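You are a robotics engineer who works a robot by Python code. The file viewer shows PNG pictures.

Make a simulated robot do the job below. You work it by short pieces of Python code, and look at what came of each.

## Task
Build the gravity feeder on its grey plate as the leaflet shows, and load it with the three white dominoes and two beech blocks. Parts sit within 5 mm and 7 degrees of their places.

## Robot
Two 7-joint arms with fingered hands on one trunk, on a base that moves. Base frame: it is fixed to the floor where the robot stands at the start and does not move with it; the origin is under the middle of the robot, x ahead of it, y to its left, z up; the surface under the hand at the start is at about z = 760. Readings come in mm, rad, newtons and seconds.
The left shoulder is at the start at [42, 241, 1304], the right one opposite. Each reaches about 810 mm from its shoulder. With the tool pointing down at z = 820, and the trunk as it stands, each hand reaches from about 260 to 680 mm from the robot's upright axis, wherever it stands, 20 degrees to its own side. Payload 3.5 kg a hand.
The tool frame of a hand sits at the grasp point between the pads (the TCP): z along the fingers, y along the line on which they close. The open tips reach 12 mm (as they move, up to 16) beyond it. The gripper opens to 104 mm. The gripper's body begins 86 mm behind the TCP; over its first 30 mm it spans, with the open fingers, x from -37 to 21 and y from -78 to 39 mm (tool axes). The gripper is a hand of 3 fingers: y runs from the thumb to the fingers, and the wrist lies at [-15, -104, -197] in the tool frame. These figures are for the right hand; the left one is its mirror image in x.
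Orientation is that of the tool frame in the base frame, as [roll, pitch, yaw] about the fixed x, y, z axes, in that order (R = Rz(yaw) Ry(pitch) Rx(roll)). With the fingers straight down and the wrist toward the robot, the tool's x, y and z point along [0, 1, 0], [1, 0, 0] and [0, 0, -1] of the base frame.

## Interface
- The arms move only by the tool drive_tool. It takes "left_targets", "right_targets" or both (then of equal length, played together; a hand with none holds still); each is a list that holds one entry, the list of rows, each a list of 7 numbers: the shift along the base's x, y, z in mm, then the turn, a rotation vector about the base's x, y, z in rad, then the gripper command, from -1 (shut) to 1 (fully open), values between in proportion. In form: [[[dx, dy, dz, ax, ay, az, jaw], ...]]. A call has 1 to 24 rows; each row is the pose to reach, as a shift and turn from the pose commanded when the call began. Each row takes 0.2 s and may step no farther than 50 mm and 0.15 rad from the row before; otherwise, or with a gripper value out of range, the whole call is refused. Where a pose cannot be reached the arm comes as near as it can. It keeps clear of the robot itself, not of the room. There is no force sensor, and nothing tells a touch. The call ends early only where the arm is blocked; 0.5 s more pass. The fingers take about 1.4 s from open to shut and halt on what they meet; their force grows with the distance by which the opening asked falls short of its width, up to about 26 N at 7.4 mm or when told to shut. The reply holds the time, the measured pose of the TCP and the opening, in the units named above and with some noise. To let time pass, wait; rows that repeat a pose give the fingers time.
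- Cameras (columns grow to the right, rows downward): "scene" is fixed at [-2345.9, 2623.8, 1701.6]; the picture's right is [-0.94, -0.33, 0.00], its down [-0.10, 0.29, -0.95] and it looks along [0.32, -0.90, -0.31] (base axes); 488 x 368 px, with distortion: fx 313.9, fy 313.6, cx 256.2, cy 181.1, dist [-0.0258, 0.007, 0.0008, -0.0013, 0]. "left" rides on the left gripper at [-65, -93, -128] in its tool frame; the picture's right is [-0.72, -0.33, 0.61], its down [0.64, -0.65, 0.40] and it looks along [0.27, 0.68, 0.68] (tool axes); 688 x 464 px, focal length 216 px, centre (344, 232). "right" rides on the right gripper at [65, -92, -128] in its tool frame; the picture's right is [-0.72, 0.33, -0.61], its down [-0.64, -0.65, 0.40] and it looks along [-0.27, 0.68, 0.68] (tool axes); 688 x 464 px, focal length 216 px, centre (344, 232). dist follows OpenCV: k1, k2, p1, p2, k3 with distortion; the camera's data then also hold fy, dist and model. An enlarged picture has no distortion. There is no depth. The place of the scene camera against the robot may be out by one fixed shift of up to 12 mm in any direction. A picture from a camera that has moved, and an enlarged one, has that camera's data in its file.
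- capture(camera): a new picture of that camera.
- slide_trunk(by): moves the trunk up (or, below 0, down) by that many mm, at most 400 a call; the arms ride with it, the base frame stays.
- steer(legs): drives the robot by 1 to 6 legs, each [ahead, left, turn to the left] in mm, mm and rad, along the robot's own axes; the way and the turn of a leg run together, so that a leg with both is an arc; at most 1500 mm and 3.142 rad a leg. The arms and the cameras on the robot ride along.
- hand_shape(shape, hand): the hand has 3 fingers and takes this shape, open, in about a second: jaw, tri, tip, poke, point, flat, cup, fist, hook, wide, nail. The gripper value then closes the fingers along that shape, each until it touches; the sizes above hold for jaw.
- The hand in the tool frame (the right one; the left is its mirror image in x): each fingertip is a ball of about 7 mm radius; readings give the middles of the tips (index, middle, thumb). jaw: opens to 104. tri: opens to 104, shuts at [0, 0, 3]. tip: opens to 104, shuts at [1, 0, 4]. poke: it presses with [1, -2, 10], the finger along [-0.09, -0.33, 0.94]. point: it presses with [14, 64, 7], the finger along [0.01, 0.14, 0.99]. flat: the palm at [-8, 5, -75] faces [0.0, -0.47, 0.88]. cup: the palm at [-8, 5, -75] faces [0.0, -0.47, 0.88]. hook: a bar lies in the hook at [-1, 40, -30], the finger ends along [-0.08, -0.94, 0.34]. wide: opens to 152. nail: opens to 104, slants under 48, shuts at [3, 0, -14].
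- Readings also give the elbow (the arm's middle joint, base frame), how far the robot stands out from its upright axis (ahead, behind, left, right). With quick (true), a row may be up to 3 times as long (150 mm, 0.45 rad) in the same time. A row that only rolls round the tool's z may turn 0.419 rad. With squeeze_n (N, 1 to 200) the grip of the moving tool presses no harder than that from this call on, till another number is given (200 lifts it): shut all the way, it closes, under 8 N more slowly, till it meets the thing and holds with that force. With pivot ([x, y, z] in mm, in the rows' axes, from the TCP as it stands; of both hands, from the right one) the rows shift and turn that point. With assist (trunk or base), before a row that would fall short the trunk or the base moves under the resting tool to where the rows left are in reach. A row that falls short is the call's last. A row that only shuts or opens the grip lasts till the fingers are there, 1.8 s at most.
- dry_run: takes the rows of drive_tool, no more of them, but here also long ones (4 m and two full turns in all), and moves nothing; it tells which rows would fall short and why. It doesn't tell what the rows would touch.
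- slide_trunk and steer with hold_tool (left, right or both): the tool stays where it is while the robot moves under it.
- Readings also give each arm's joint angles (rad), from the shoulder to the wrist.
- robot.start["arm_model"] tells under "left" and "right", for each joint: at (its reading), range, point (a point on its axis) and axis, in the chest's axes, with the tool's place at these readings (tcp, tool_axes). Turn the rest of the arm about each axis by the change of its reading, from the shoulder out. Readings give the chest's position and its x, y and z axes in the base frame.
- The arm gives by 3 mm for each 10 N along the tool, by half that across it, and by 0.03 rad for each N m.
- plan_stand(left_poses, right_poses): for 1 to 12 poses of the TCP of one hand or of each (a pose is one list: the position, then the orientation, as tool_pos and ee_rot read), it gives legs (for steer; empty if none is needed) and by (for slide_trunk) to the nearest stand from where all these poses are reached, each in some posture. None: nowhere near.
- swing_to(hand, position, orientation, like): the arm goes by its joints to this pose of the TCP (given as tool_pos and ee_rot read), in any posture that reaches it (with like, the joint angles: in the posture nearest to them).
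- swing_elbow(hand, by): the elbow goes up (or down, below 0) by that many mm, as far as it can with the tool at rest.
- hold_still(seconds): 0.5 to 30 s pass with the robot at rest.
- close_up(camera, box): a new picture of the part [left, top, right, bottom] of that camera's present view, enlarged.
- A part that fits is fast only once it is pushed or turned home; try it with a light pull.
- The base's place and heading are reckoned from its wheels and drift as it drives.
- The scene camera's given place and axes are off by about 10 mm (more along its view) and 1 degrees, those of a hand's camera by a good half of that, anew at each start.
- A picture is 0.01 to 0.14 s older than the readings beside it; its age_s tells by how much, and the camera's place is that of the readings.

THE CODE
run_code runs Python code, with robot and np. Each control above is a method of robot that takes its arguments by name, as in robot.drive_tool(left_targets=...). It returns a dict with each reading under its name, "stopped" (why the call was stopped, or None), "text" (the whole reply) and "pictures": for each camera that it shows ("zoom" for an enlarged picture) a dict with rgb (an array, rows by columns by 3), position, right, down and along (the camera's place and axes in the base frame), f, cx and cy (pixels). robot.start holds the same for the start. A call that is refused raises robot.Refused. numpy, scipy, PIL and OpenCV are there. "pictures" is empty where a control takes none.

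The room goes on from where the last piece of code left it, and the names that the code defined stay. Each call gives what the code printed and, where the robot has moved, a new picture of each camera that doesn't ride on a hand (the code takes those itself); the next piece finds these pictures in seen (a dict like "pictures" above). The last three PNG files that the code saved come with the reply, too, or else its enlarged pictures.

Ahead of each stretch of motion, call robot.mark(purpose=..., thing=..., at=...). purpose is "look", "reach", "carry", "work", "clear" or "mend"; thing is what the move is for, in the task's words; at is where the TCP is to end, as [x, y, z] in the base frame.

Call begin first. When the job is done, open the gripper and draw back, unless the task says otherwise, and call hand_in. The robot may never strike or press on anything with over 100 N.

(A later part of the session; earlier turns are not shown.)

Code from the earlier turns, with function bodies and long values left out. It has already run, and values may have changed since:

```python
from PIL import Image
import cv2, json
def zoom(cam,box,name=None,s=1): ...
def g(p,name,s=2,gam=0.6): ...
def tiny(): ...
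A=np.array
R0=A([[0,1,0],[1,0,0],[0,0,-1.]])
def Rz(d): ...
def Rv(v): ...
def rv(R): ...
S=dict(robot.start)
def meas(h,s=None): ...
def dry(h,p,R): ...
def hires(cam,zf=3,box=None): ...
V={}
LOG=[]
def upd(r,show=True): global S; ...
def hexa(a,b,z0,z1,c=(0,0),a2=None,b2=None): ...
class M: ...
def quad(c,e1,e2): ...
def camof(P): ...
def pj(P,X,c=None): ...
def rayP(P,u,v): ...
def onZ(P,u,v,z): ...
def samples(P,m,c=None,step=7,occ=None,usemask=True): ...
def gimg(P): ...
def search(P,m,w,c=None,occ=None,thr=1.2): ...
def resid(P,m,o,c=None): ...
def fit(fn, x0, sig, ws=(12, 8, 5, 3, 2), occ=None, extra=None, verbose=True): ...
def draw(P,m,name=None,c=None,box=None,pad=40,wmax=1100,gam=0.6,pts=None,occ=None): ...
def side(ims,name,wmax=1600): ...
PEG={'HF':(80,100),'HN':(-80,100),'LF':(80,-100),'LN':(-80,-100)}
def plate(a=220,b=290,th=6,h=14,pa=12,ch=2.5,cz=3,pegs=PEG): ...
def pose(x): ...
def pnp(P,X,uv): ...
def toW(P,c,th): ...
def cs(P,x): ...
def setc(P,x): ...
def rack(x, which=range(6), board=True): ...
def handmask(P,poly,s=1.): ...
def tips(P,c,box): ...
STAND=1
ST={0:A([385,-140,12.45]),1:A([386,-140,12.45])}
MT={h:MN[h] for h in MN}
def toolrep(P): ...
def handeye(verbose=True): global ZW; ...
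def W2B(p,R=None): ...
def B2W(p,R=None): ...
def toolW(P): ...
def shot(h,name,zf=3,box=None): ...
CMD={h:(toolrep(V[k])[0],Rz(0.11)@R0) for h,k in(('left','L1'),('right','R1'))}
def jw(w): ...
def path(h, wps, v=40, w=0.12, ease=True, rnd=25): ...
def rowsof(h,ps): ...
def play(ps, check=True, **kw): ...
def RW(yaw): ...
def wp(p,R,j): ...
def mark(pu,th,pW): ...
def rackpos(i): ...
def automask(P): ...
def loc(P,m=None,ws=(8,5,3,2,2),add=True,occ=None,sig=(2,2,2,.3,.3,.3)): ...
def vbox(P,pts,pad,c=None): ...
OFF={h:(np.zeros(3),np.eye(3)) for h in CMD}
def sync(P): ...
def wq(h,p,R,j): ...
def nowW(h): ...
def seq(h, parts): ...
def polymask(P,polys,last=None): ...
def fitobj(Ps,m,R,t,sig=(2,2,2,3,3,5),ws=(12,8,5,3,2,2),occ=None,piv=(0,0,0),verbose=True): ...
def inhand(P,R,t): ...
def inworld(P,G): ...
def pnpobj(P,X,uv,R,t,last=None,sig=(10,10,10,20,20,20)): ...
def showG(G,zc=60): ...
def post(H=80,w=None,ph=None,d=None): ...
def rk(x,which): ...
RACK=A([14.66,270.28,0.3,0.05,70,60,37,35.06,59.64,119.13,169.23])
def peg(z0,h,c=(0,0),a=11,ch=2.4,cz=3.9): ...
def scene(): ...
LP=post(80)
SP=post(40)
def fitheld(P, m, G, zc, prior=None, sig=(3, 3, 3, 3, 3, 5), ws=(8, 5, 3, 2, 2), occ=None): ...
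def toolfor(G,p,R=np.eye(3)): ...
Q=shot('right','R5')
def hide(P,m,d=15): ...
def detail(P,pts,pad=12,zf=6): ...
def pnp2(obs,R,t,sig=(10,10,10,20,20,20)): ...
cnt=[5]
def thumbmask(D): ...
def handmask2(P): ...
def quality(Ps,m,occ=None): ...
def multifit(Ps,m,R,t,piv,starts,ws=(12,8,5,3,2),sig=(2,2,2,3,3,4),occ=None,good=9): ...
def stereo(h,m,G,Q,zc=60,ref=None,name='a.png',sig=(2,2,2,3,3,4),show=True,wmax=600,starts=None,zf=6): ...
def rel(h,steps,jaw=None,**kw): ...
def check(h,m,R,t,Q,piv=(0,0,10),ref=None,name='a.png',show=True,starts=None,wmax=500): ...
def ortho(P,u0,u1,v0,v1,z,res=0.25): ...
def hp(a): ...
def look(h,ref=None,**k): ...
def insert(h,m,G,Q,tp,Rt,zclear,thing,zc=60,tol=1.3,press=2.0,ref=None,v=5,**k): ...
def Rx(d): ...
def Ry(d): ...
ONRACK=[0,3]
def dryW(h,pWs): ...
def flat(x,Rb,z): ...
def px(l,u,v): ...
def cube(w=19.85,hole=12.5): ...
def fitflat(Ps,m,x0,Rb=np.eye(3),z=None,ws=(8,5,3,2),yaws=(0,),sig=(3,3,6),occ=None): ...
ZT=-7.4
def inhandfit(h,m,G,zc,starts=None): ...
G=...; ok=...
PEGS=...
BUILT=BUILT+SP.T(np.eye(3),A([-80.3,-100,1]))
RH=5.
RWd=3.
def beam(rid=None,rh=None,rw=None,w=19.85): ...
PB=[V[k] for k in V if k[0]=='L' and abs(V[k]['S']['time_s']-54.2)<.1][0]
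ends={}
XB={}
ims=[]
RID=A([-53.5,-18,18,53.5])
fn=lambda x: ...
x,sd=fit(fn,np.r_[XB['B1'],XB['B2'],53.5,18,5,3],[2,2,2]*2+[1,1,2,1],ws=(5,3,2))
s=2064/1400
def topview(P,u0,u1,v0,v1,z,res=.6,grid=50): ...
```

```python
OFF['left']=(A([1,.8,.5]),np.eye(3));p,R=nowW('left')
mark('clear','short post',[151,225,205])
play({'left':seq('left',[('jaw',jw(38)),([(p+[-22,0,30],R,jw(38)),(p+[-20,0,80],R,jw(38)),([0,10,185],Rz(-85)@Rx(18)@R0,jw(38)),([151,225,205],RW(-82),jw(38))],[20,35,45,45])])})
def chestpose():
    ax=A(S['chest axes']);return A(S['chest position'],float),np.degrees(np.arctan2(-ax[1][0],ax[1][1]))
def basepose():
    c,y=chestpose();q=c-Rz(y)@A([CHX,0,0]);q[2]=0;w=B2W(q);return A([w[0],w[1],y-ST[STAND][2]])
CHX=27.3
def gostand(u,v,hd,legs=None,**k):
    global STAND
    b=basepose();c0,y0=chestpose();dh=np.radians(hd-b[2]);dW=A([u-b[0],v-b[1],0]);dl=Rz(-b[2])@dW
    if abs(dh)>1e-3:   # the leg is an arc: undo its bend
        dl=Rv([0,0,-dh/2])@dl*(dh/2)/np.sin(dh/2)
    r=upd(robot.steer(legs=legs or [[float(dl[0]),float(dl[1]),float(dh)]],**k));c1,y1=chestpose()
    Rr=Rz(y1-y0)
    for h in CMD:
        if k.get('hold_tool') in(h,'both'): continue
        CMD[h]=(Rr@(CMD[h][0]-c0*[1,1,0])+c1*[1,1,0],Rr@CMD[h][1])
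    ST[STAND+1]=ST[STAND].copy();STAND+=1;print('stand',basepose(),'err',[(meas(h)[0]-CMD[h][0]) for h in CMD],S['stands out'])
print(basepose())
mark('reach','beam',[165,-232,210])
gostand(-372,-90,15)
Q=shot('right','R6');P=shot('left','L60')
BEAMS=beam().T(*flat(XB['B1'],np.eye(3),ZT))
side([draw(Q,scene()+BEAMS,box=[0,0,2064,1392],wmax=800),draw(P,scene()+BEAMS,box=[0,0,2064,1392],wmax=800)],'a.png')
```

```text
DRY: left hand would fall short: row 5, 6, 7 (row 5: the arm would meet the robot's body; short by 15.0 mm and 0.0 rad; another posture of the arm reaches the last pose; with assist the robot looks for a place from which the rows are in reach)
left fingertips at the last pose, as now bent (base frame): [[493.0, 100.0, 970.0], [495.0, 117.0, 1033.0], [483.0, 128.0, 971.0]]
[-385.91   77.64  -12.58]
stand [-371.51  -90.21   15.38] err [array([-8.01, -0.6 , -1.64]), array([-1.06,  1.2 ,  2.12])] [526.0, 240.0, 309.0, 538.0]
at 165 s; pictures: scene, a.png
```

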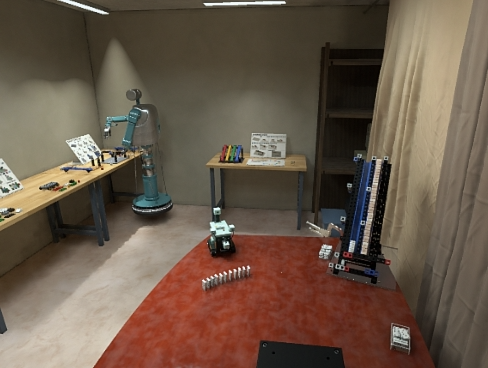

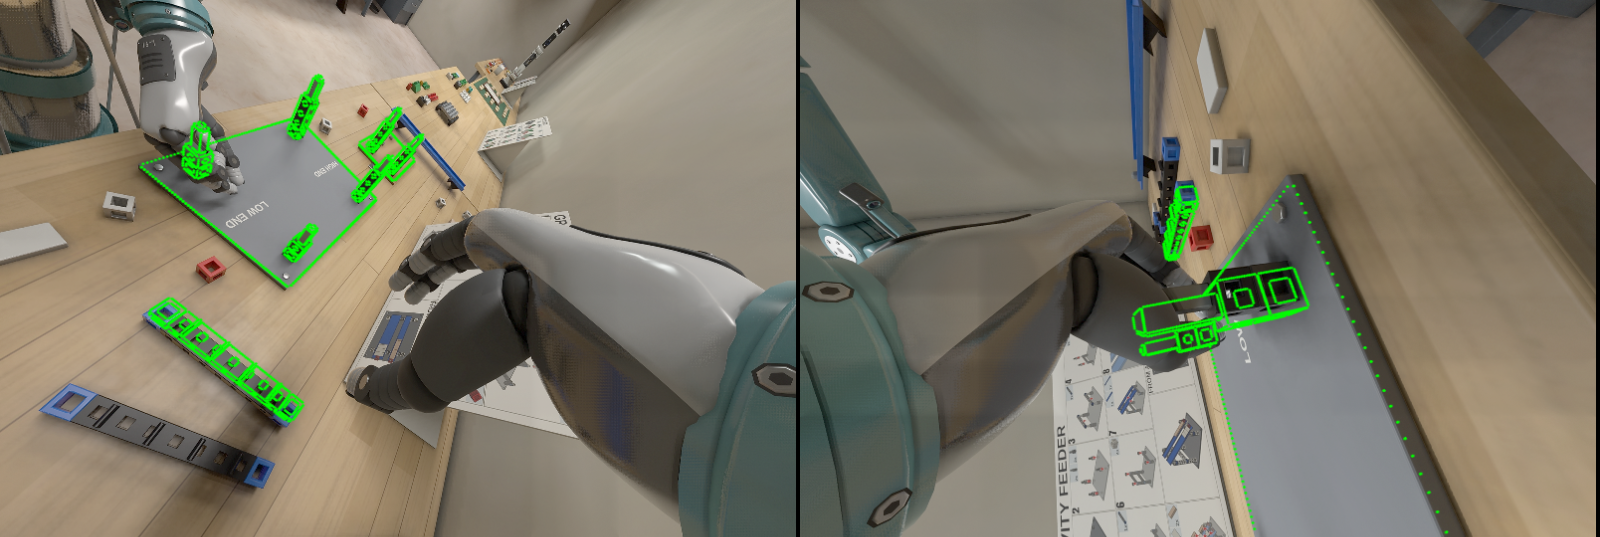

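```python
_play=play
def play(ps,check=True,**kw):
    r=_play(ps,check,**kw)
    if r is None or r.get('stopped'): raise RuntimeError('move refused or stopped')
    return r
print(LOG[-1]['text'])
automask(Q);ref=plate(219.8,289.5,0.3,18,11,2.4,3.9,pegs=[])+rack(RACK,ONRACK)+LP.T(Rz(-3),A([79.6,100.5,1]))+LP.T(np.eye(3),A([-80.3,100.4,1]))+SP.T(np.eye(3),A([79.8,-100,1]))+BEAMS
loc(Q,ref,ws=(20,14,8,5,3,2),sig=(6,6,2,.3,.3,1))
print(B2W(meas('left')[0]))
D=detail(Q,hexa(170,130,0,110,(-70,-90)),pad=3,zf=4)
a=draw(D,SP.T(np.eye(3),A([-80.3,-100,1])),box=[0,0,9999,9999],wmax=1000)
b=draw(P,M(),box=[600,450,1500,1100],wmax=600)
side([a,b],'a.png')
z=zoom('scene',[85,135,150,180]);g(z,'b.png',2.5,.7)
```

```text
time_s: 132.0
left_tool_pos: [384.2, -248.0, 802.5]
left_ee_rot: [3.099, -0.795, 0.714]
left_gripper_width: 14.1
left_shape: tip
left_fingertips: [[-2.0, 6.1, 2.3], [7.6, -2.2, -59.4], [-0.7, -14.2, 1.5]]
left_joint angles: [0.417, 0.12, -1.58, 1.52, -0.607, -0.913, 0.298]
left_elbow: [69.1, -21.0, 1022.1]
right_tool_pos: [608.2, -324.3, 980.2]
right_ee_rot: [3.14, 0.005, -2.874]
right_gripper_width: 59.9
right_shape: jaw
right_fingertips: [[5.4, 37.6, 4.3], [-11.2, 37.5, 4.3], [0.1, -37.6, 3.5]]
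right_joint angles: [0.956, 0.929, -0.974, 1.452, 1.74, -1.189, -1.059]
right_elbow: [461.1, -621.9, 1190.3]
trunk travel left (down, up): [-399.0, 355.0]
robot x, y, heading: [57.9, -305.9, 0.493]
stands out: [526.0, 240.0, 309.0, 538.0]
chest position: [71.6, -297.3, 1304.8]
chest axes: [[0.8808, 0.4696, -0.0603], [-0.4705, 0.8824, -0.0014], [0.0526, 0.0296, 0.9982]]
fit [(1463, 1112, 0.42)]
loc d [ 0.97  2.74 -1.82  0.19 -0.21  0.66] sd [0.4  0.22 0.34 0.04 0.06 0.02] 
 tool W [ 174.41 -224.39  210.02] [ 0.02 -0.48 93.5 ]
[ -29.4  -103.53   34.04]
at 171 s; pictures: a.png, b.png
```

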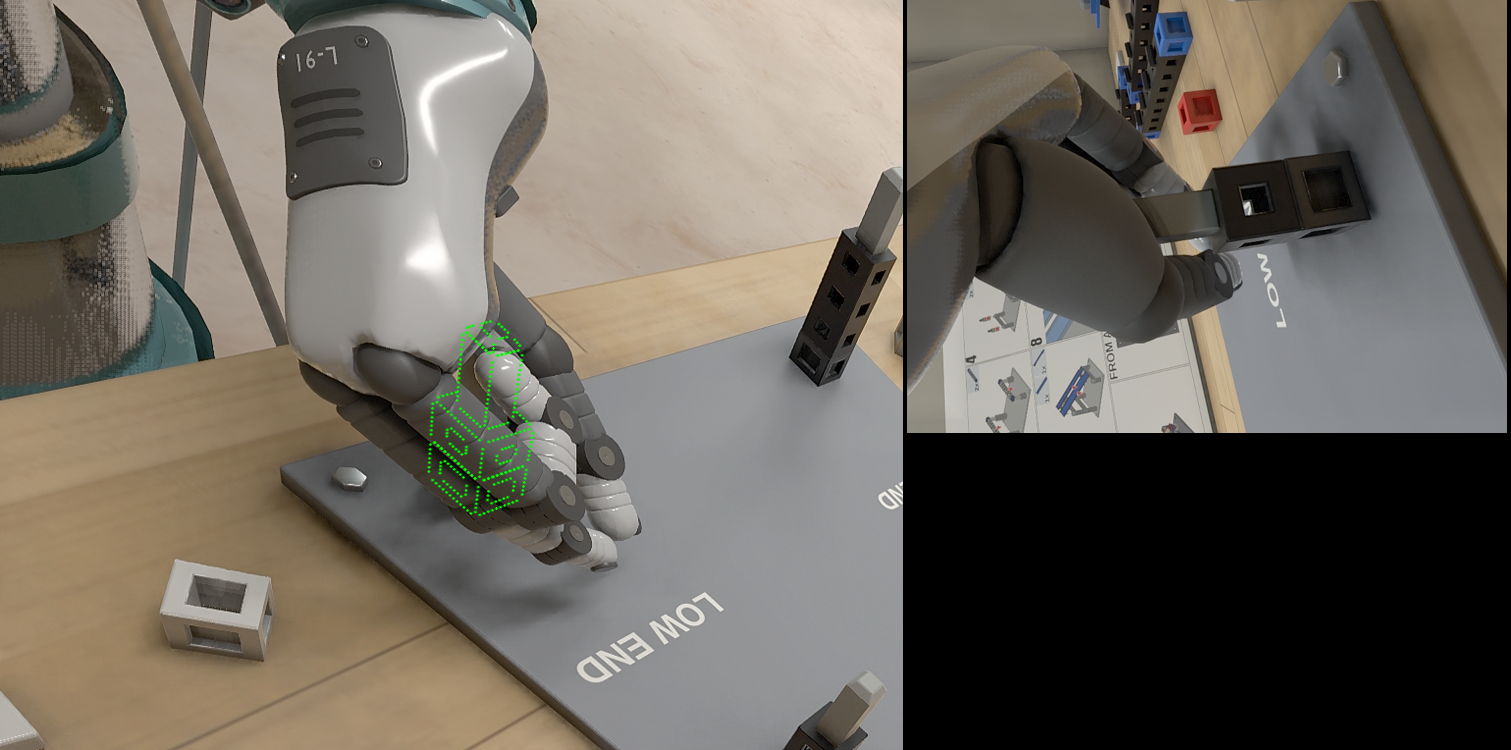

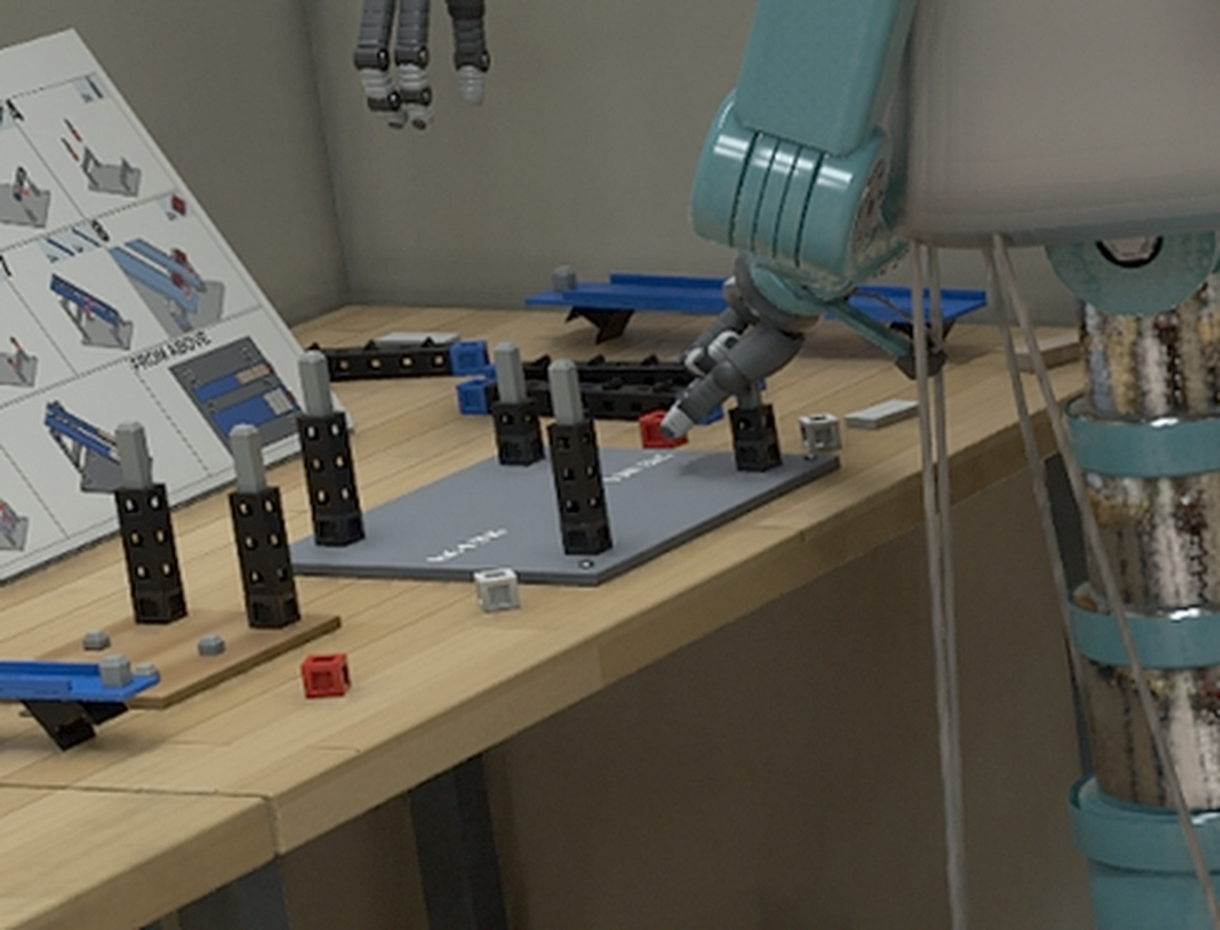

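```python
handeye()
pt,Rt=B2W(*meas('left'));print(pt,Rt)
for z in(20,40,60,78): print(z,Rt.T@(A([-80,-100,z])-pt))
print('tips W',pt+A(S['left_fingertips'])@Rt.T);print('cmd W',B2W(CMD['left'][0]),np.degrees(rv(CMD['left'][1]@meas('left')[1].T)))
P=shot('left','L61');automask(P)
Rp,tp=multifit([P],SP,np.eye(3),A([-80,-100,1.]),(0,0,10),[[a,b,z,0,0,0] for a in(0,3,-3) for b in(0,3,-3) for z in(0,3)],sig=(3,3,3,4,4,5));print(tp,np.degrees(rv(Rp)))
draw(P,SP.T(Rp,tp),'a.png',pad=150,wmax=900,gam=.45);
```

```text
L [ 3.03  3.31 -0.07  0.27 -0.16 -0.21] [0.29 0.35 0.48 0.04 0.04 0.04]
R [-2.28  8.55  1.93 -0.07 -0.39 -0.13] [0.72 0.8  0.74 0.1  0.1  0.14]
z,tilt [768.25  -0.04  -0.03] stand [ 392.84 -141.79   12.05]
[ -30.63 -102.07   34.25] [[ 0.61  0.46  0.65]
 [ 0.34 -0.89  0.31]
 [ 0.71  0.03 -0.7 ]]
20 [-39.75 -24.76 -21.25]
40 [-25.48 -24.16 -35.25]
60 [-11.2  -23.56 -49.24]
78 [  1.65 -23.03 -61.83]
tips W [[ -27.59 -107.46   31.39]
 [ -65.29 -115.77   81.17]
 [ -36.56  -89.21   32.27]]
cmd W [ -22.67 -103.16   35.89] [0.56 0.74 1.01]
quality [0.24, 0.33, 0.16, 0.28, 0.58, 0.71, 0.24, 0.15, 0.18, 0.13, 0.57, 0.4, 0.16, 0.31, 0.13, 0.23, 0.36, 0.71]
fit [(244, 204, 0.44)]
obj d [ 0.07  0.07 -0.09  0.23  0.26  0.24] sd [0.34 0.09 0.24 0.25 0.61 0.35]
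[ -81.14 -103.08    2.41] [ 3.02  3.35 -0.56]
at 188 s; pictures: a.png
```

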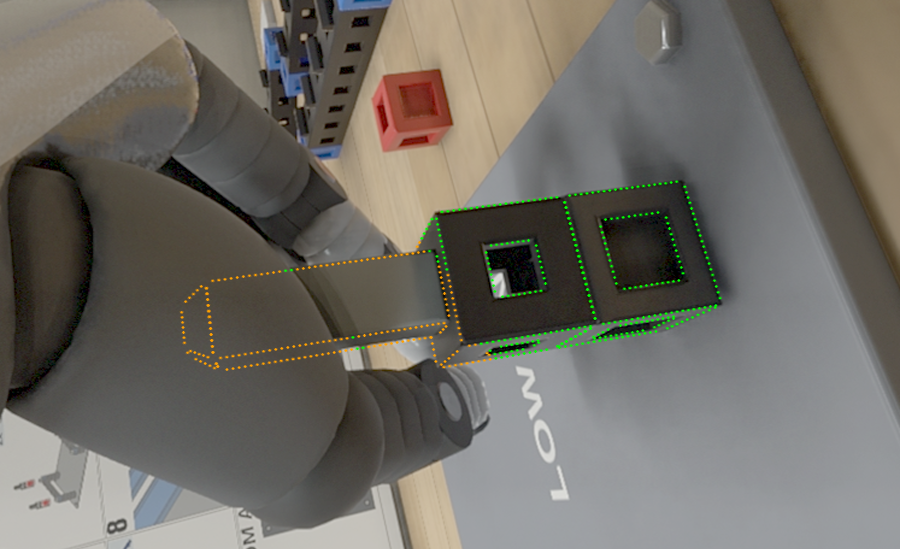

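```python
OFF['left']=(np.zeros(3),np.eye(3));p,R=nowW('left')
mark('mend','short post',[-36,-97,115])
play({'left':seq('left',[([([-35,-98,37],R,jw(25))],7),([([-35,-97,45],R,jw(36))],8),([([-30,-97,115],R,jw(38))],25)])})
D=detail(Q,hexa(40,40,0,80,(-80,-100)),pad=3);Rp,tp=multifit([D],SP,np.eye(3),A([-80,-100,1.]),(0,0,10),[[0]*6],sig=(.5,.5,.5,3,3,5));print(tp,np.degrees(rv(Rp)))
draw(D,SP.T(Rp,tp),'a.png',box=[0,0,9999,9999],wmax=600)
print(dryW('left',[([0,10,190],Rz(-58)@Rx(20)@R0),([30,290,200],RW(-55))]))
```

```text
DRY: left hand would fall short: row 8 (row 8: the arm would meet the robot's body; short by 6.0 mm and 0.0 rad; the last pose is in reach with the trunk moved by 50.0 mm; with assist the robot looks for a place from which the rows are in reach)
left fingertips at the last pose, as now bent (base frame): [[382.0, -249.0, 879.0], [347.0, -265.0, 928.0], [371.0, -235.0, 879.0]]
Traceback (most recent call last):
  File "code75", line 4, in <module>
    play({'left':seq('left',[([([-35,-98,37],R,jw(25))],7),([([-35,-97,45],R,jw(36))],8),([([-30,-97,115],R,jw(38))],25)])})
    ~~~~^^^^^^^^^^^^^^^^^^^^^^^^^^^^^^^^^^^^^^^^^^^^^^^^^^^^^^^^^^^^^^^^^^^^^^^^^^^^^^^^^^^^^^^^^^^^^^^^^^^^^^^^^^^^^^^^^^^^
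  File "code73", line 5, in play
    if r is None or r.get('stopped'): raise RuntimeError('move refused or stopped')
                                      ^^^^^^^^^^^^^^^^^^^^^^^^^^^^^^^^^^^^^^^^^^^^^
RuntimeError: move refused or stopped
at 189 s; pictures: scene
```

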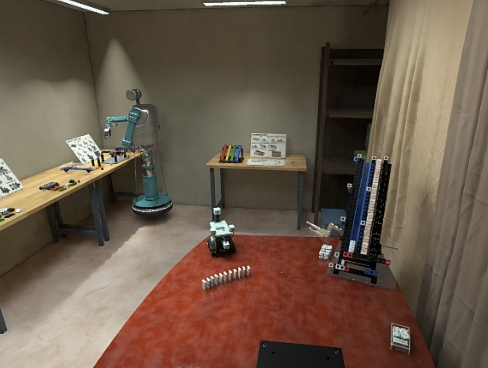

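```python
play({'left':seq('left',[([([-35,-98,37],R,jw(25))],7),([([-35,-97,45],R,jw(36))],8),([([-32,-96,80],R,jw(38))],20)])})
D=detail(Q,hexa(40,40,0,80,(-80,-100)),pad=3);Rp,tp=multifit([D],SP,np.eye(3),A([-80,-100,1.]),(0,0,10),[[0]*6],sig=(.5,.5,.5,3,3,5));print(tp,np.degrees(rv(Rp)))
draw(D,SP.T(Rp,tp),'a.png',box=[0,0,9999,9999],wmax=600)
print(dryW('left',[([0,-50,130],Rz(-60)@Rx(25)@R0),([20,40,185],Rz(-58)@Rx(5)@R0),([30,290,200],RW(-55))]))
```

```text
left W [-38.06 -97.11  78.15] err [-5.69 -2.35 -1.85] [-0.47 -0.66 -1.06] w 36.2
quality [0.41]
fit [(338, 176, 0.49)]
obj d [-0.07  0.01  0.03  0.08  0.16  0.13] sd [0.23 0.24 0.38 0.3  0.29 0.44]
[ -80.96 -100.03    1.49] [-0.51  0.69  0.59]
every row is in reach
at 193 s; pictures: scene, a.png
```

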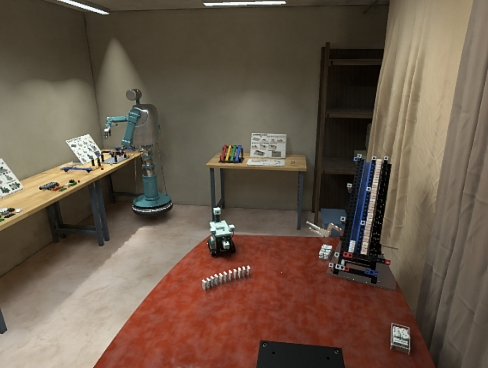

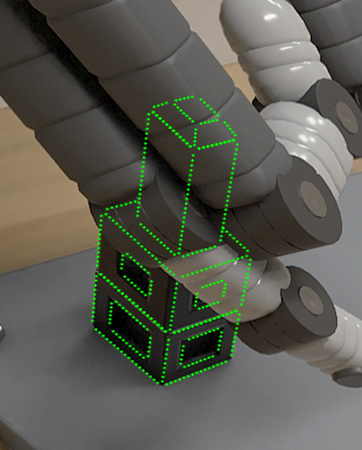

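```python
def rebase(h):
    p,R=meas(h);P=robot.capture(camera=h)['pictures'][h];P['cam']=h;P['S']=S;camof(P);CMD[h]=toolrep(P);OFF[h]=(np.zeros(3),np.eye(3))
rebase('left');sync(Q)
def beamgrip(x,dz=14.5,tilt=0):
    R_,t_=flat(x,np.eye(3),ZT);Rg=Rz(x[2]+90)@Rx(tilt)@R0
    return t_+[0,0,dz-3.5]-Rg[:,2]*3.5+Rg[:,0]*2,Rg
tg,Rg=beamgrip(XB['B1'])
mark('reach','beam',tg)
play({'left':seq('left',[([([0,-50,130],Rz(-60)@Rx(25)@R0,jw(38)),([20,40,185],Rz(-58)@Rx(5)@R0,jw(38)),([30,290,200],RW(-55),jw(38))],40)]),
      'right':seq('right',[([(tg+[0,0,55],Rg,jw(42)),(tg+[0,0,50],Rg,jw(42))],[25,4])])})
Q=look('right',scene()+BEAMS);QL=look('left');handeye()
XB['B1']=fitflat([Q],beam(),XB['B1']);XB['B2']=fitflat([PB,V['R6']],beam(),[136,-315,9],ws=(14,10,6,4,3,2),yaws=(0,-1.5,-3,1.5))
m=M()
for k in XB: m=m+beam().T(*flat(XB[k],np.eye(3),ZT))
draw(Q,m+scene(),'a.png',box=[200,0,1500,1392],wmax=1200);draw(QL,scene(),'b.png',box=[700,0,2064,1392],wmax=1000);
```

```text
OFF [-0.87 -0.37 -0.78] [-0.27  0.08  0.14]
left W [ 31.58 291.82 198.65] err [ 1.17  2.11 -1.35] [-0.1  -0.03 -0.01] w 36.2
right W [ 121.89 -256.51   56.75] err [ 1.74 -1.7   0.43] [ 0.06 -0.06 -0.07] w 43.3
fit [(1660, 1200, 0.59)]
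loc d [ 1.45  1.16 -0.94  0.05  0.17  0.17] sd [0.17 0.09 0.19 0.03 0.04 0.02] 
 tool W [ 122.82 -255.1    55.93] [ 0.19  0.33 87.07]
OFF [-2.36  0.13  0.39] [-0.12 -0.23  0.03]
fit [(1526, 920, 0.64)]
loc d [-0.38 -2.22  2.32  0.52 -0.1   0.09] sd [0.29 0.27 0.33 0.05 0.05 0.02] 
 tool W [ 31.68 290.44 200.04] [  0.42   0.16 -54.85]
OFF [-1.56 -0.78 -0.04] [-0.43 -0.04 -0.15]
L [ 3.06  3.47 -0.05  0.29 -0.17 -0.22] [0.28 0.33 0.47 0.04 0.04 0.04]
R [-2.61  9.13  2.18 -0.05 -0.3  -0.15] [0.65 0.62 0.64 0.08 0.08 0.09]
z,tilt [768.21  -0.06  -0.01] stand [ 392.7  -141.63   11.97]
flat [ 123.89 -254.34   -3.05] q 0.29
flat [ 135.52 -316.61    9.07] q 0.25
at 196 s; pictures: scene, a.png, b.png
```

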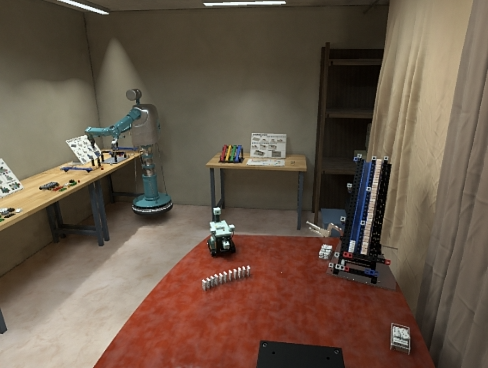

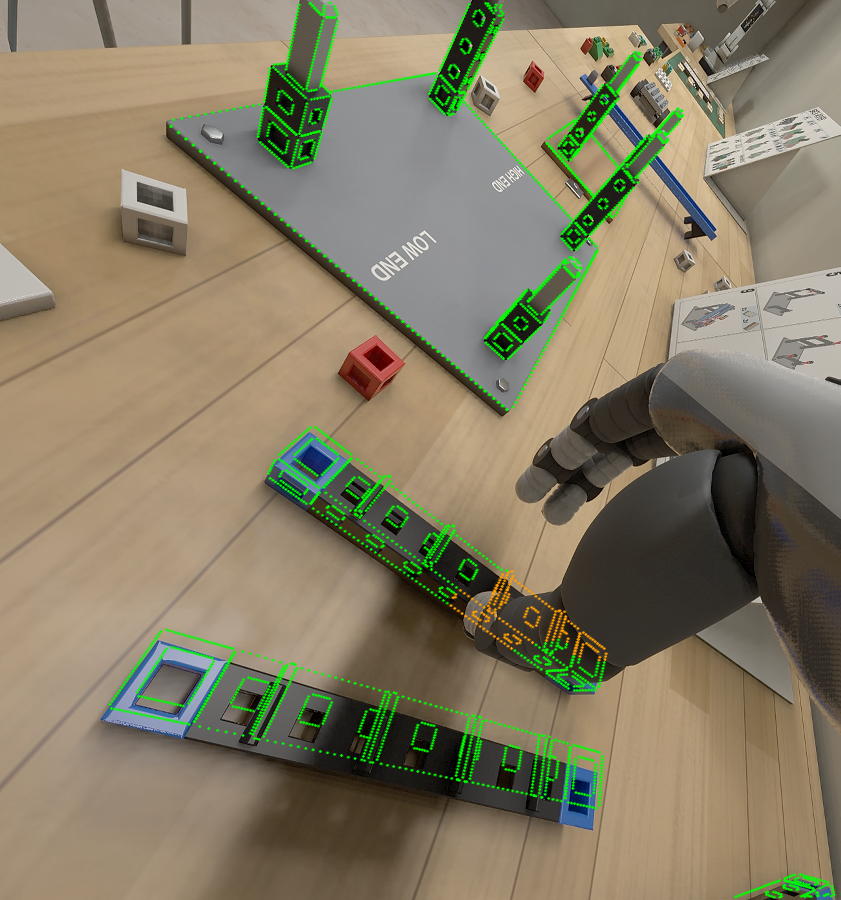

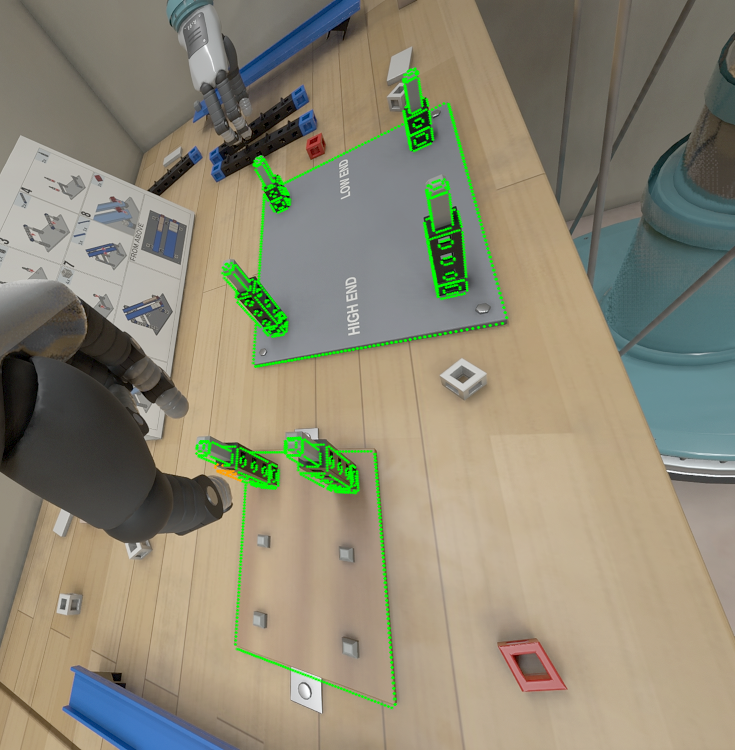

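```python
def board():
    return M([hexa(219.8,289.5,ZT,0.2)]+sum([peg(0,18,PEG[k]) for k in PEGS],[]))+M([hexa(119.3,169.4,ZT,0,(35.06,59.64))]).T(Rz(.05),A([14.66,270.28,0]))+rack(RACK,ONRACK,False)
PARTS={'HF':(LP,Rz(-3),A([79.6,100.5,1])),'HN':(LP,np.eye(3),A([-80.3,100.4,1])),'LF':(SP,np.eye(3),A([79.8,-100,1])),'LN':(SP,np.eye(3),A([-80.3,-100,1]))}
def built(ex=()):
    m=M()
    for k,(mm,R,t) in PARTS.items():
        if k not in ex: m=m+mm.T(R,t)
    return m
def scene(ex=()): return board()+built(ex)
def reset(P):
    p,R=B2W(*toolrep(P));Rm,tm=MT[P['cam']];P['R'],P['t']=R@Rm,p+R@tm
def loc(P,m=None,ws=(10,6,4,3,2),add=True,occ=None,sig=(1.5,1.5,1.5,.2,.2,.2),n=5):
    if 'mask' not in P: automask(P)
    m=m or scene();best=None;rs=np.random.RandomState(0);R_,t_=P['R'],P['t']
    for i in range(n):
        x0=np.zeros(6) if i==0 else rs.randn(6)*A(sig)*[1,1,1,.5,.5,.5]
        x,sd=fit(lambda x:[(P,m,cs(P,x))],x0,A(sig)*3,ws=ws,occ=occ,verbose=False,extra=lambda x:x/A(sig))
        P['R'],P['t']=cs(P,x);q=quality([P],m,occ);P['R'],P['t']=R_,t_
        if best is None or q>best[0]+.003: best=(q,x,sd)
    q,x,sd=best;setc(P,x)
    if add: P.update(sp=float(sd[:3].max()*1.5),sr=float(sd[3:].max()*1.5))
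    p,R=toolW(P);print('loc q %.2f d'%q,x,'sd %.2f'%sd[:3].max(),'tool',p,np.degrees(rv(R@R0.T)))
def joint(Ps,names,sigs,ws=(6,4,3,2),extra=M(),cams=True,csig=(.7,.7,.7,.1,.1,.1),piv=None):
    n=len(names);piv=piv or {}
    def parts(x):
        o={}
        for i,k in enumerate(names):
            m,R,t=PARTS[k];c=A(piv.get(k,(0,0,8)),float);Rn=Rv(np.radians(x[6*i+3:6*i+6]))@R;o[k]=(m,Rn,t+R@c+x[6*i:6*i+3]-Rn@c)
        return o
    fixed=scene(names)+extra
    def fn(x):
        m=fixed
        for mm,R,t in parts(x).values(): m=m+mm.T(R,t)
        return [(P,m,cs(P,x[6*n+6*j:6*n+6*j+6]) if cams else None) for j,P in enumerate(Ps)]
    sg=np.r_[np.concatenate([sigs[k] if isinstance(sigs,dict) else sigs for k in names]),list(csig)*len(Ps) if cams else []]
    x,sd=fit(fn,np.zeros(len(sg)),sg,ws=ws);PARTS.update(parts(x))
    if cams:
        for j,P in enumerate(Ps): setc(P,x[6*n+6*j:6*n+6*j+6])
    for k in names: print(k,PARTS[k][2],np.degrees(rv(PARTS[k][1])))
for Pp in(V['R6'],Q,QL): reset(Pp);loc(Pp,board()+built())
joint([Q,QL],['HF','HN','LF','LN'],(.4,.4,.2,1.5,1.5,2.5))
def grid(P,m,x0,r=6,st=3,yaws=(0,),Rb=np.eye(3),z=None,occ=None):
    z=ZT if z is None else z;c=[]
    for a in np.arange(-r,r+.1,st):
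        for b in np.arange(-r,r+.1,st):
            for y in yaws:
                x=A(x0,float)+[a,b,y];c.append((np.mean([quality([p],m.T(*flat(x,Rb,z)),occ) for p in P]),x))
    c.sort(key=lambda e:-e[0]);return c[0][1]
for k,x0 in(('B1',[122,-257,-3]),('B2',[135,-321,8])):
    x=grid([Q],beam(),x0,r=4,st=1,yaws=(-1,0,1));XB[k]=fitflat([Q,QL,V['R6']],beam(),x,ws=(4,3,2))
m=M()
for k in XB: m=m+beam().T(*flat(XB[k],np.eye(3),ZT))
draw(Q,m+scene(),'a.png',box=[400,0,1400,1350],wmax=1200);sync(Q);sync(QL)
```

```text
loc q 0.75 d [ 0.   -0.35 -0.67  0.08 -0.1  -0.02] sd 0.49 tool [ 174.8  -224.62  211.13] [ 0.02 -0.31 93.53]
loc q 0.77 d [ 0.65  1.07 -0.19 -0.01  0.02  0.11] sd 0.22 tool [ 122.89 -255.4    56.8 ] [ 0.03  0.26 87.09]
loc q 0.78 d [ 0.48  3.79  0.79  0.04 -0.04 -0.05] sd 0.24 tool [ 32.02 294.99 198.75] [ -0.05  -0.01 -54.91]
fit [(1216, 1079, 0.39), (1476, 1348, 0.46)]
HF [ 79.57 100.47   1.15] [ 0.13  0.01 -2.15]
HN [-80.12 100.34   1.13] [0.12 0.03 0.65]
LF [ 79.85 -99.84   1.16] [-0.29 -0.01  0.11]
LN [-80.4  -99.91   1.07] [ 0.1  -0.01  1.03]
flat [ 124.03 -256.74   -2.96] q 0.57
flat [ 136.14 -321.7     7.56] q 0.6
OFF [-2.08  0.53 -0.68] [-0.09 -0.05  0.09]
OFF [-1.32 -5.52  1.33] [ 0.06 -0.03 -0.02]
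at 196 s; pictures: a.png
```

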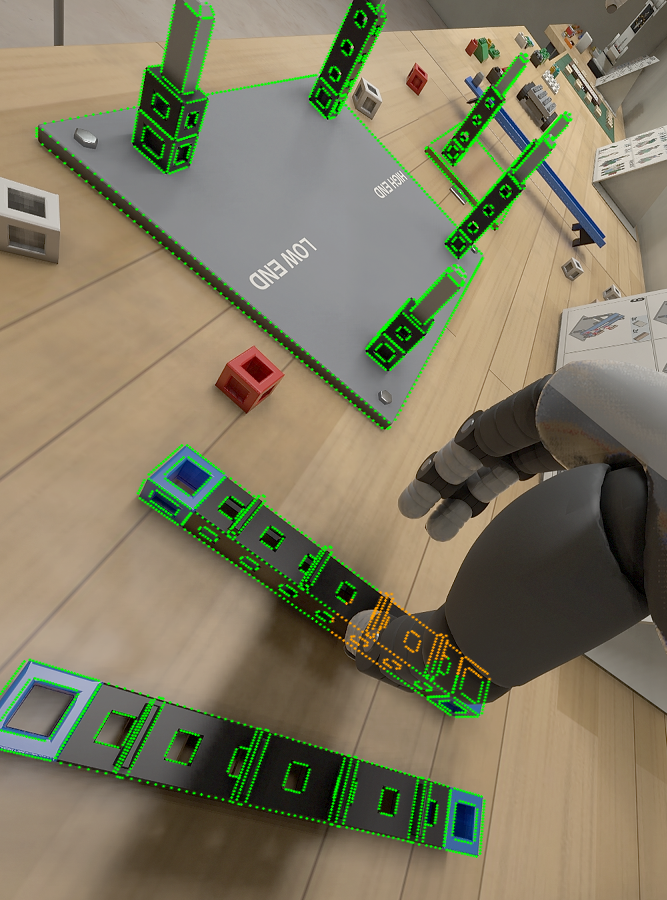

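```python
r=handeye();print({k:r[k] for k in list(r)[-3:]});sync(Q)
BM=beam()
tg,Rg=beamgrip(XB['B1'])
play({'right':seq('right',[([(tg+[0,0,25],Rg,jw(40)),(tg+[0,0,3],Rg,jw(38)),(tg,Rg,jw(36))],[20,12,3]),('jaw',-1)])},squeeze_n=10);print(S['right_fingertips'])
mark('carry','beam',[0,100,95])
play({'right':seq('right',[([(tg+[0,0,12],Rg,-1),(tg+[0,0,35],Rg,-1)],[6,15])])});print(S['right_fingertips'])
R_,t_=flat(XB['B1'],np.eye(3),ZT);G=(Rg.T@R_,Rg.T@(t_-tg))
def stereo(h,m,G,Q,zc=60,ref=None,name='a.png',sig=(2,2,2,3,3,4),show=True,wmax=600,starts=None,zf=5,good=.64,pts2=None):
    cnt[0]+=1;P=shot(h,h[0].upper()+str(cnt[0]));held=m.T(*inworld(P,G))
    automask(P);hide(P,held,60);loc(P,ref,n=3);held=m.T(*inworld(P,G));pts=held.h.reshape(-1,3)
    D1=detail(P,pts,zf=zf);handmask2(D1);Ds=[D1]
    if Q is not None: Ds.append(detail(Q,np.vstack([pts,pts-[0,0,20]]),pad=6,zf=zf))
    if starts is None: starts=[[0]*6]+[[0,0,0,a,b,c] for a,b,c in((3,0,0),(-3,0,0),(0,3,0),(0,-3,0),(0,0,4),(0,0,-4))]+[[0,0,-2,0,0,0],[0,2,0,0,0,0],[0,-2,0,0,0,0],[2,0,0,0,0,0],[-2,0,0,0,0,0]]
    occ=built()
    R,t=multifit(Ds,m,*inworld(P,G),(0,0,zc) if np.isscalar(zc) else zc,starts,sig=sig,occ=occ,good=good);G=inhand(P,R,t)
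    print('PART at',t,'rot',np.degrees(rv(R)));print('tips in part frame',((A(S[h+'_fingertips'])-G[1])@G[0]).round(1).tolist())
    if show: side([draw(D,m.T(R,t),box=[0,0,9999,9999],wmax=wmax,occ=occ) for D in Ds],name)
    else: tiny()
    sync(P);return P,G,Ds
bst=[[0]*6]+[[0,a,b,0,c,d] for a,b,c,d in((1.5,0,0,0),(-1.5,0,0,0),(0,1.5,0,0),(0,-1.5,0,0),(0,0,1.5,0),(0,0,-1.5,0),(0,0,0,1.5),(0,0,0,-1.5))]
P,G,Ds=stereo('right',BM,G,QL,zc=10,starts=bst,wmax=750,good=.6)
```

```text
L [ 3.06  3.08 -0.33  0.27 -0.16 -0.2 ] [0.28 0.33 0.47 0.04 0.04 0.04]
R [-2.31  7.73  1.4  -0.02 -0.34 -0.21] [0.66 0.65 0.64 0.07 0.07 0.09]
z,tilt [768.48  -0.04  -0.03] stand [ 392.58 -144.43   11.99]
{'R6': array([-0.01, -1.27, -0.68,  0.08, -0.06, -0.06]), 'R45': array([ 0.22, -0.06, -0.23, -0.03,  0.01,  0.07]), 'L46': array([-0.22,  0.97,  0.5 ,  0.01, -0.01, -0.01])}
OFF [-2.09  1.84 -0.17] [-0.12 -0.1   0.13]
right W [ 121.37 -255.65    6.42] err [ 1.23 -1.01 -0.51] [ 0.13 -0.19 -0.3 ] w 16.5
[[5.5, 14.1, 3.8], [-10.9, 13.9, 4.4], [-0.2, -18.5, 3.1]]
right W [ 121.96 -255.27   42.22] err [ 1.73 -0.51  0.29] [ 0.13 -0.19 -0.3 ] w 15.5
[[6.3, 13.5, 3.7], [-10.9, 13.9, 4.4], [-0.3, -17.3, 3.7]]
loc q 0.79 d [ 0.68  0.82 -0.47 -0.04  0.07  0.  ] sd 0.20 tool [ 122.16 -253.86   42.19] [-0.21 -0.14 87.04]
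quality [0.4, 0.33, 0.5, 0.39, 0.48, 0.4, 0.52, 0.4, 0.39]
fit [(980, 516, 0.68), (395, 278, 0.73)]
obj d [-0.   -0.01 -0.02  0.17  0.03  0.01] sd [0.02 0.04 0.06 0.17 0.05 0.03]
PART at [ 123.95 -255.37   27.65] rot [-0.13 -0.56 -2.39]
tips in part frame [[-7.9, 15.0, 10.9], [9.3, 15.2, 10.1], [-1.6, -15.9, 10.8]]
OFF [-1.64 -0.91 -0.26] [-0.12  0.13  0.13]
at 201 s; pictures: scene, a.png
```

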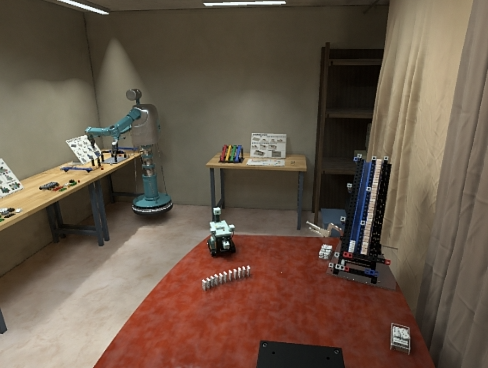

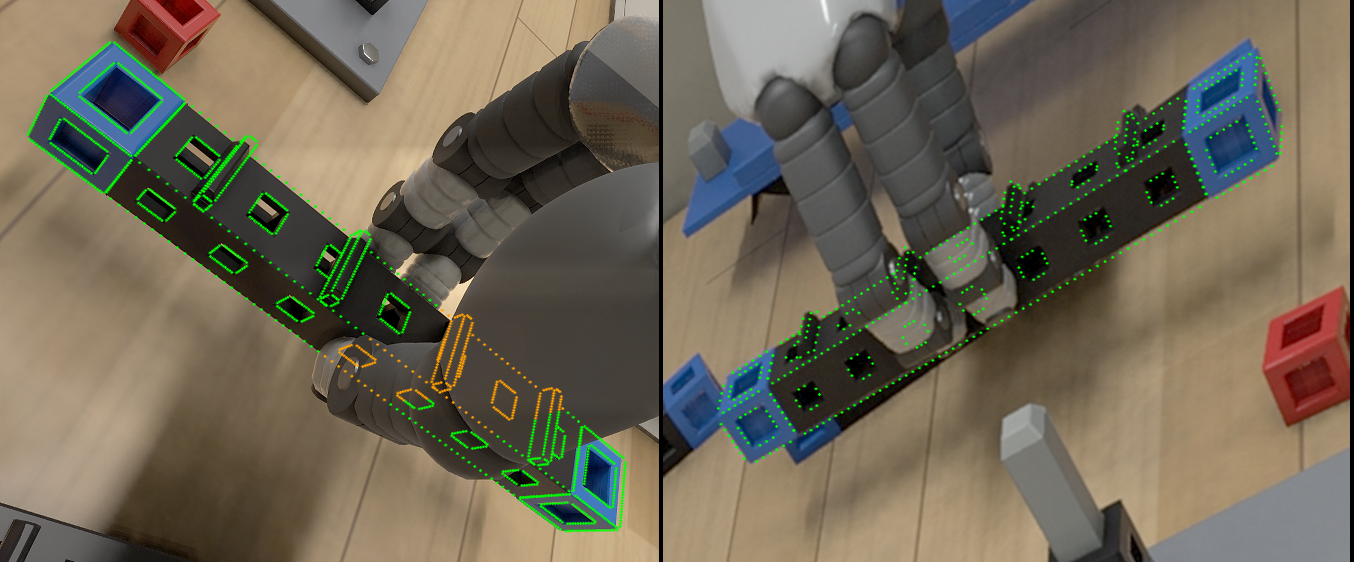

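```python
TB=A([-.2,100.3,81.1])
ph,Rh=toolfor(G,TB+[0,0,46]);p,R=nowW('right');mark('carry','beam',ph)
play({'right':seq('right',[([(p+[-15,10,70],R,-1),([30,-110,152],Rh,-1),(ph+[0,-25,14],Rh,-1),(ph+[0,0,3],Rh,-1),(ph,Rh,-1)],[28,32,32,16,3])])});print(S['right_fingertips'])
P,G,Ds=stereo('right',BM,G,QL,zc=10,starts=bst,wmax=750,good=.6)
```

```text
STOPPED stopped in row 4 (right hand): the arm was blocked; the commanded pose is now the measured one
time_s: 201.7
left_tool_pos: [362.7, 149.9, 966.6]
left_ee_rot: [-3.141, -0.001, 0.823]
left_gripper_width: 36.2
left_shape: tip
left_fingertips: [[-0.2, 25.8, 4.0], [9.3, -3.5, -47.8], [0.3, -27.0, 2.4]]
left_joint angles: [0.888, 0.897, -0.92, 1.496, 1.625, -1.127, -0.902]
left_elbow: [17.0, 193.1, 1176.1]
right_tool_pos: [554.7, -361.9, 847.3]
right_ee_rot: [-3.141, 0.005, -2.988]
right_gripper_width: 15.5
right_shape: jaw
right_fingertips: [[6.3, 13.5, 3.7], [-10.9, 13.9, 4.4], [-0.3, -17.3, 3.7]]
right_joint angles: [0.607, 0.983, -0.99, 1.517, 1.665, -0.831, -1.101]
right_elbow: [413.3, -657.1, 1151.3]
right joints allow a turn about the tool's z of: [3.491, -2.443]
trunk travel left (down, up): [-399.0, 355.0]
robot x, y, heading: [58.1, -306.3, 0.493]
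stands out: [526.0, 240.0, 536.0, 549.0]
chest position: [75.5, -297.9, 1304.9]
chest axes: [[0.8805, 0.4699, -0.0618], [-0.4709, 0.8822, -0.0003], [0.0544, 0.0293, 0.9981]]
stopped in row 4 (right hand): the arm was blocked; the commanded pose is now the measured one
Traceback (most recent call last):
  File "code80", line 4, in <module>
    play({'right':seq('right',[([(p+[-15,10,70],R,-1),([30,-110,152],Rh,-1),(ph+[0,-25,14],Rh,-1),(ph+[0,0,3],Rh,-1),(ph,Rh,-1)],[28,32,32,16,3])])});print(S['right_fingertips'])
    ~~~~^^^^^^^^^^^^^^^^^^^^^^^^^^^^^^^^^^^^^^^^^^^^^^^^^^^^^^^^^^^^^^^^^^^^^^^^^^^^^^^^^^^^^^^^^^^^^^^^^^^^^^^^^^^^^^^^^^^^^^^^^^^^^^^^^^^^^^^^^^^^^
  File "code73", line 5, in play
    if r is None or r.get('stopped'): raise RuntimeError('move refused or stopped')
                                      ^^^^^^^^^^^^^^^^^^^^^^^^^^^^^^^^^^^^^^^^^^^^^
RuntimeError: move refused or stopped
at 202 s; pictures: scene
```

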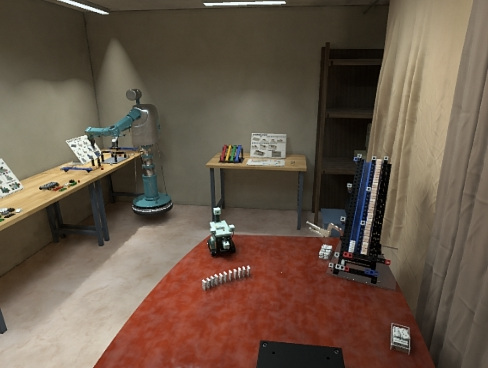

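```python
print(B2W(meas('right')[0]),B2W(S['right_elbow']))
for l in LOG[-4:]: print(l['time_s'],l['right_joint angles'],l['right_elbow'],l['chest position'],l['right_tool_pos'])
a=hires('left',2.5,[300,0,688,260]);g(a,'a.png',1.3,.7)
z=zoom('scene',[70,85,170,185]);g(z,'b.png',2.2,.7)
cnt[0]+=1;P=shot('right','R%d'%cnt[0]);draw(P,BM.T(*inworld(P,G)),'c.png',box=[0,0,2064,1392],wmax=1100);
```

```text
[ 113.41 -246.4    78.82] [ -86.22 -505.79  382.82]
196.4 [0.6, 0.918, -0.979, 1.379, 1.703, -0.846, -1.213] [416.0, -644.0, 1138.4] [75.3, -298.1, 1305.6] [565.6, -367.2, 825.0]
199.1 [0.572, 0.815, -0.993, 1.189, 1.758, -0.806, -1.384] [411.7, -624.0, 1114.2] [75.7, -298.1, 1304.9] [564.4, -369.3, 774.9]
200.6 [0.59, 0.897, -0.993, 1.342, 1.717, -0.82, -1.253] [416.0, -640.7, 1134.6] [75.8, -298.1, 1304.9] [564.9, -368.8, 810.7]
201.7 [0.607, 0.983, -0.99, 1.517, 1.665, -0.831, -1.101] [413.3, -657.1, 1151.3] [75.5, -297.9, 1304.9] [554.7, -361.9, 847.3]
at 202 s; pictures: a.png, b.png, c.png
```

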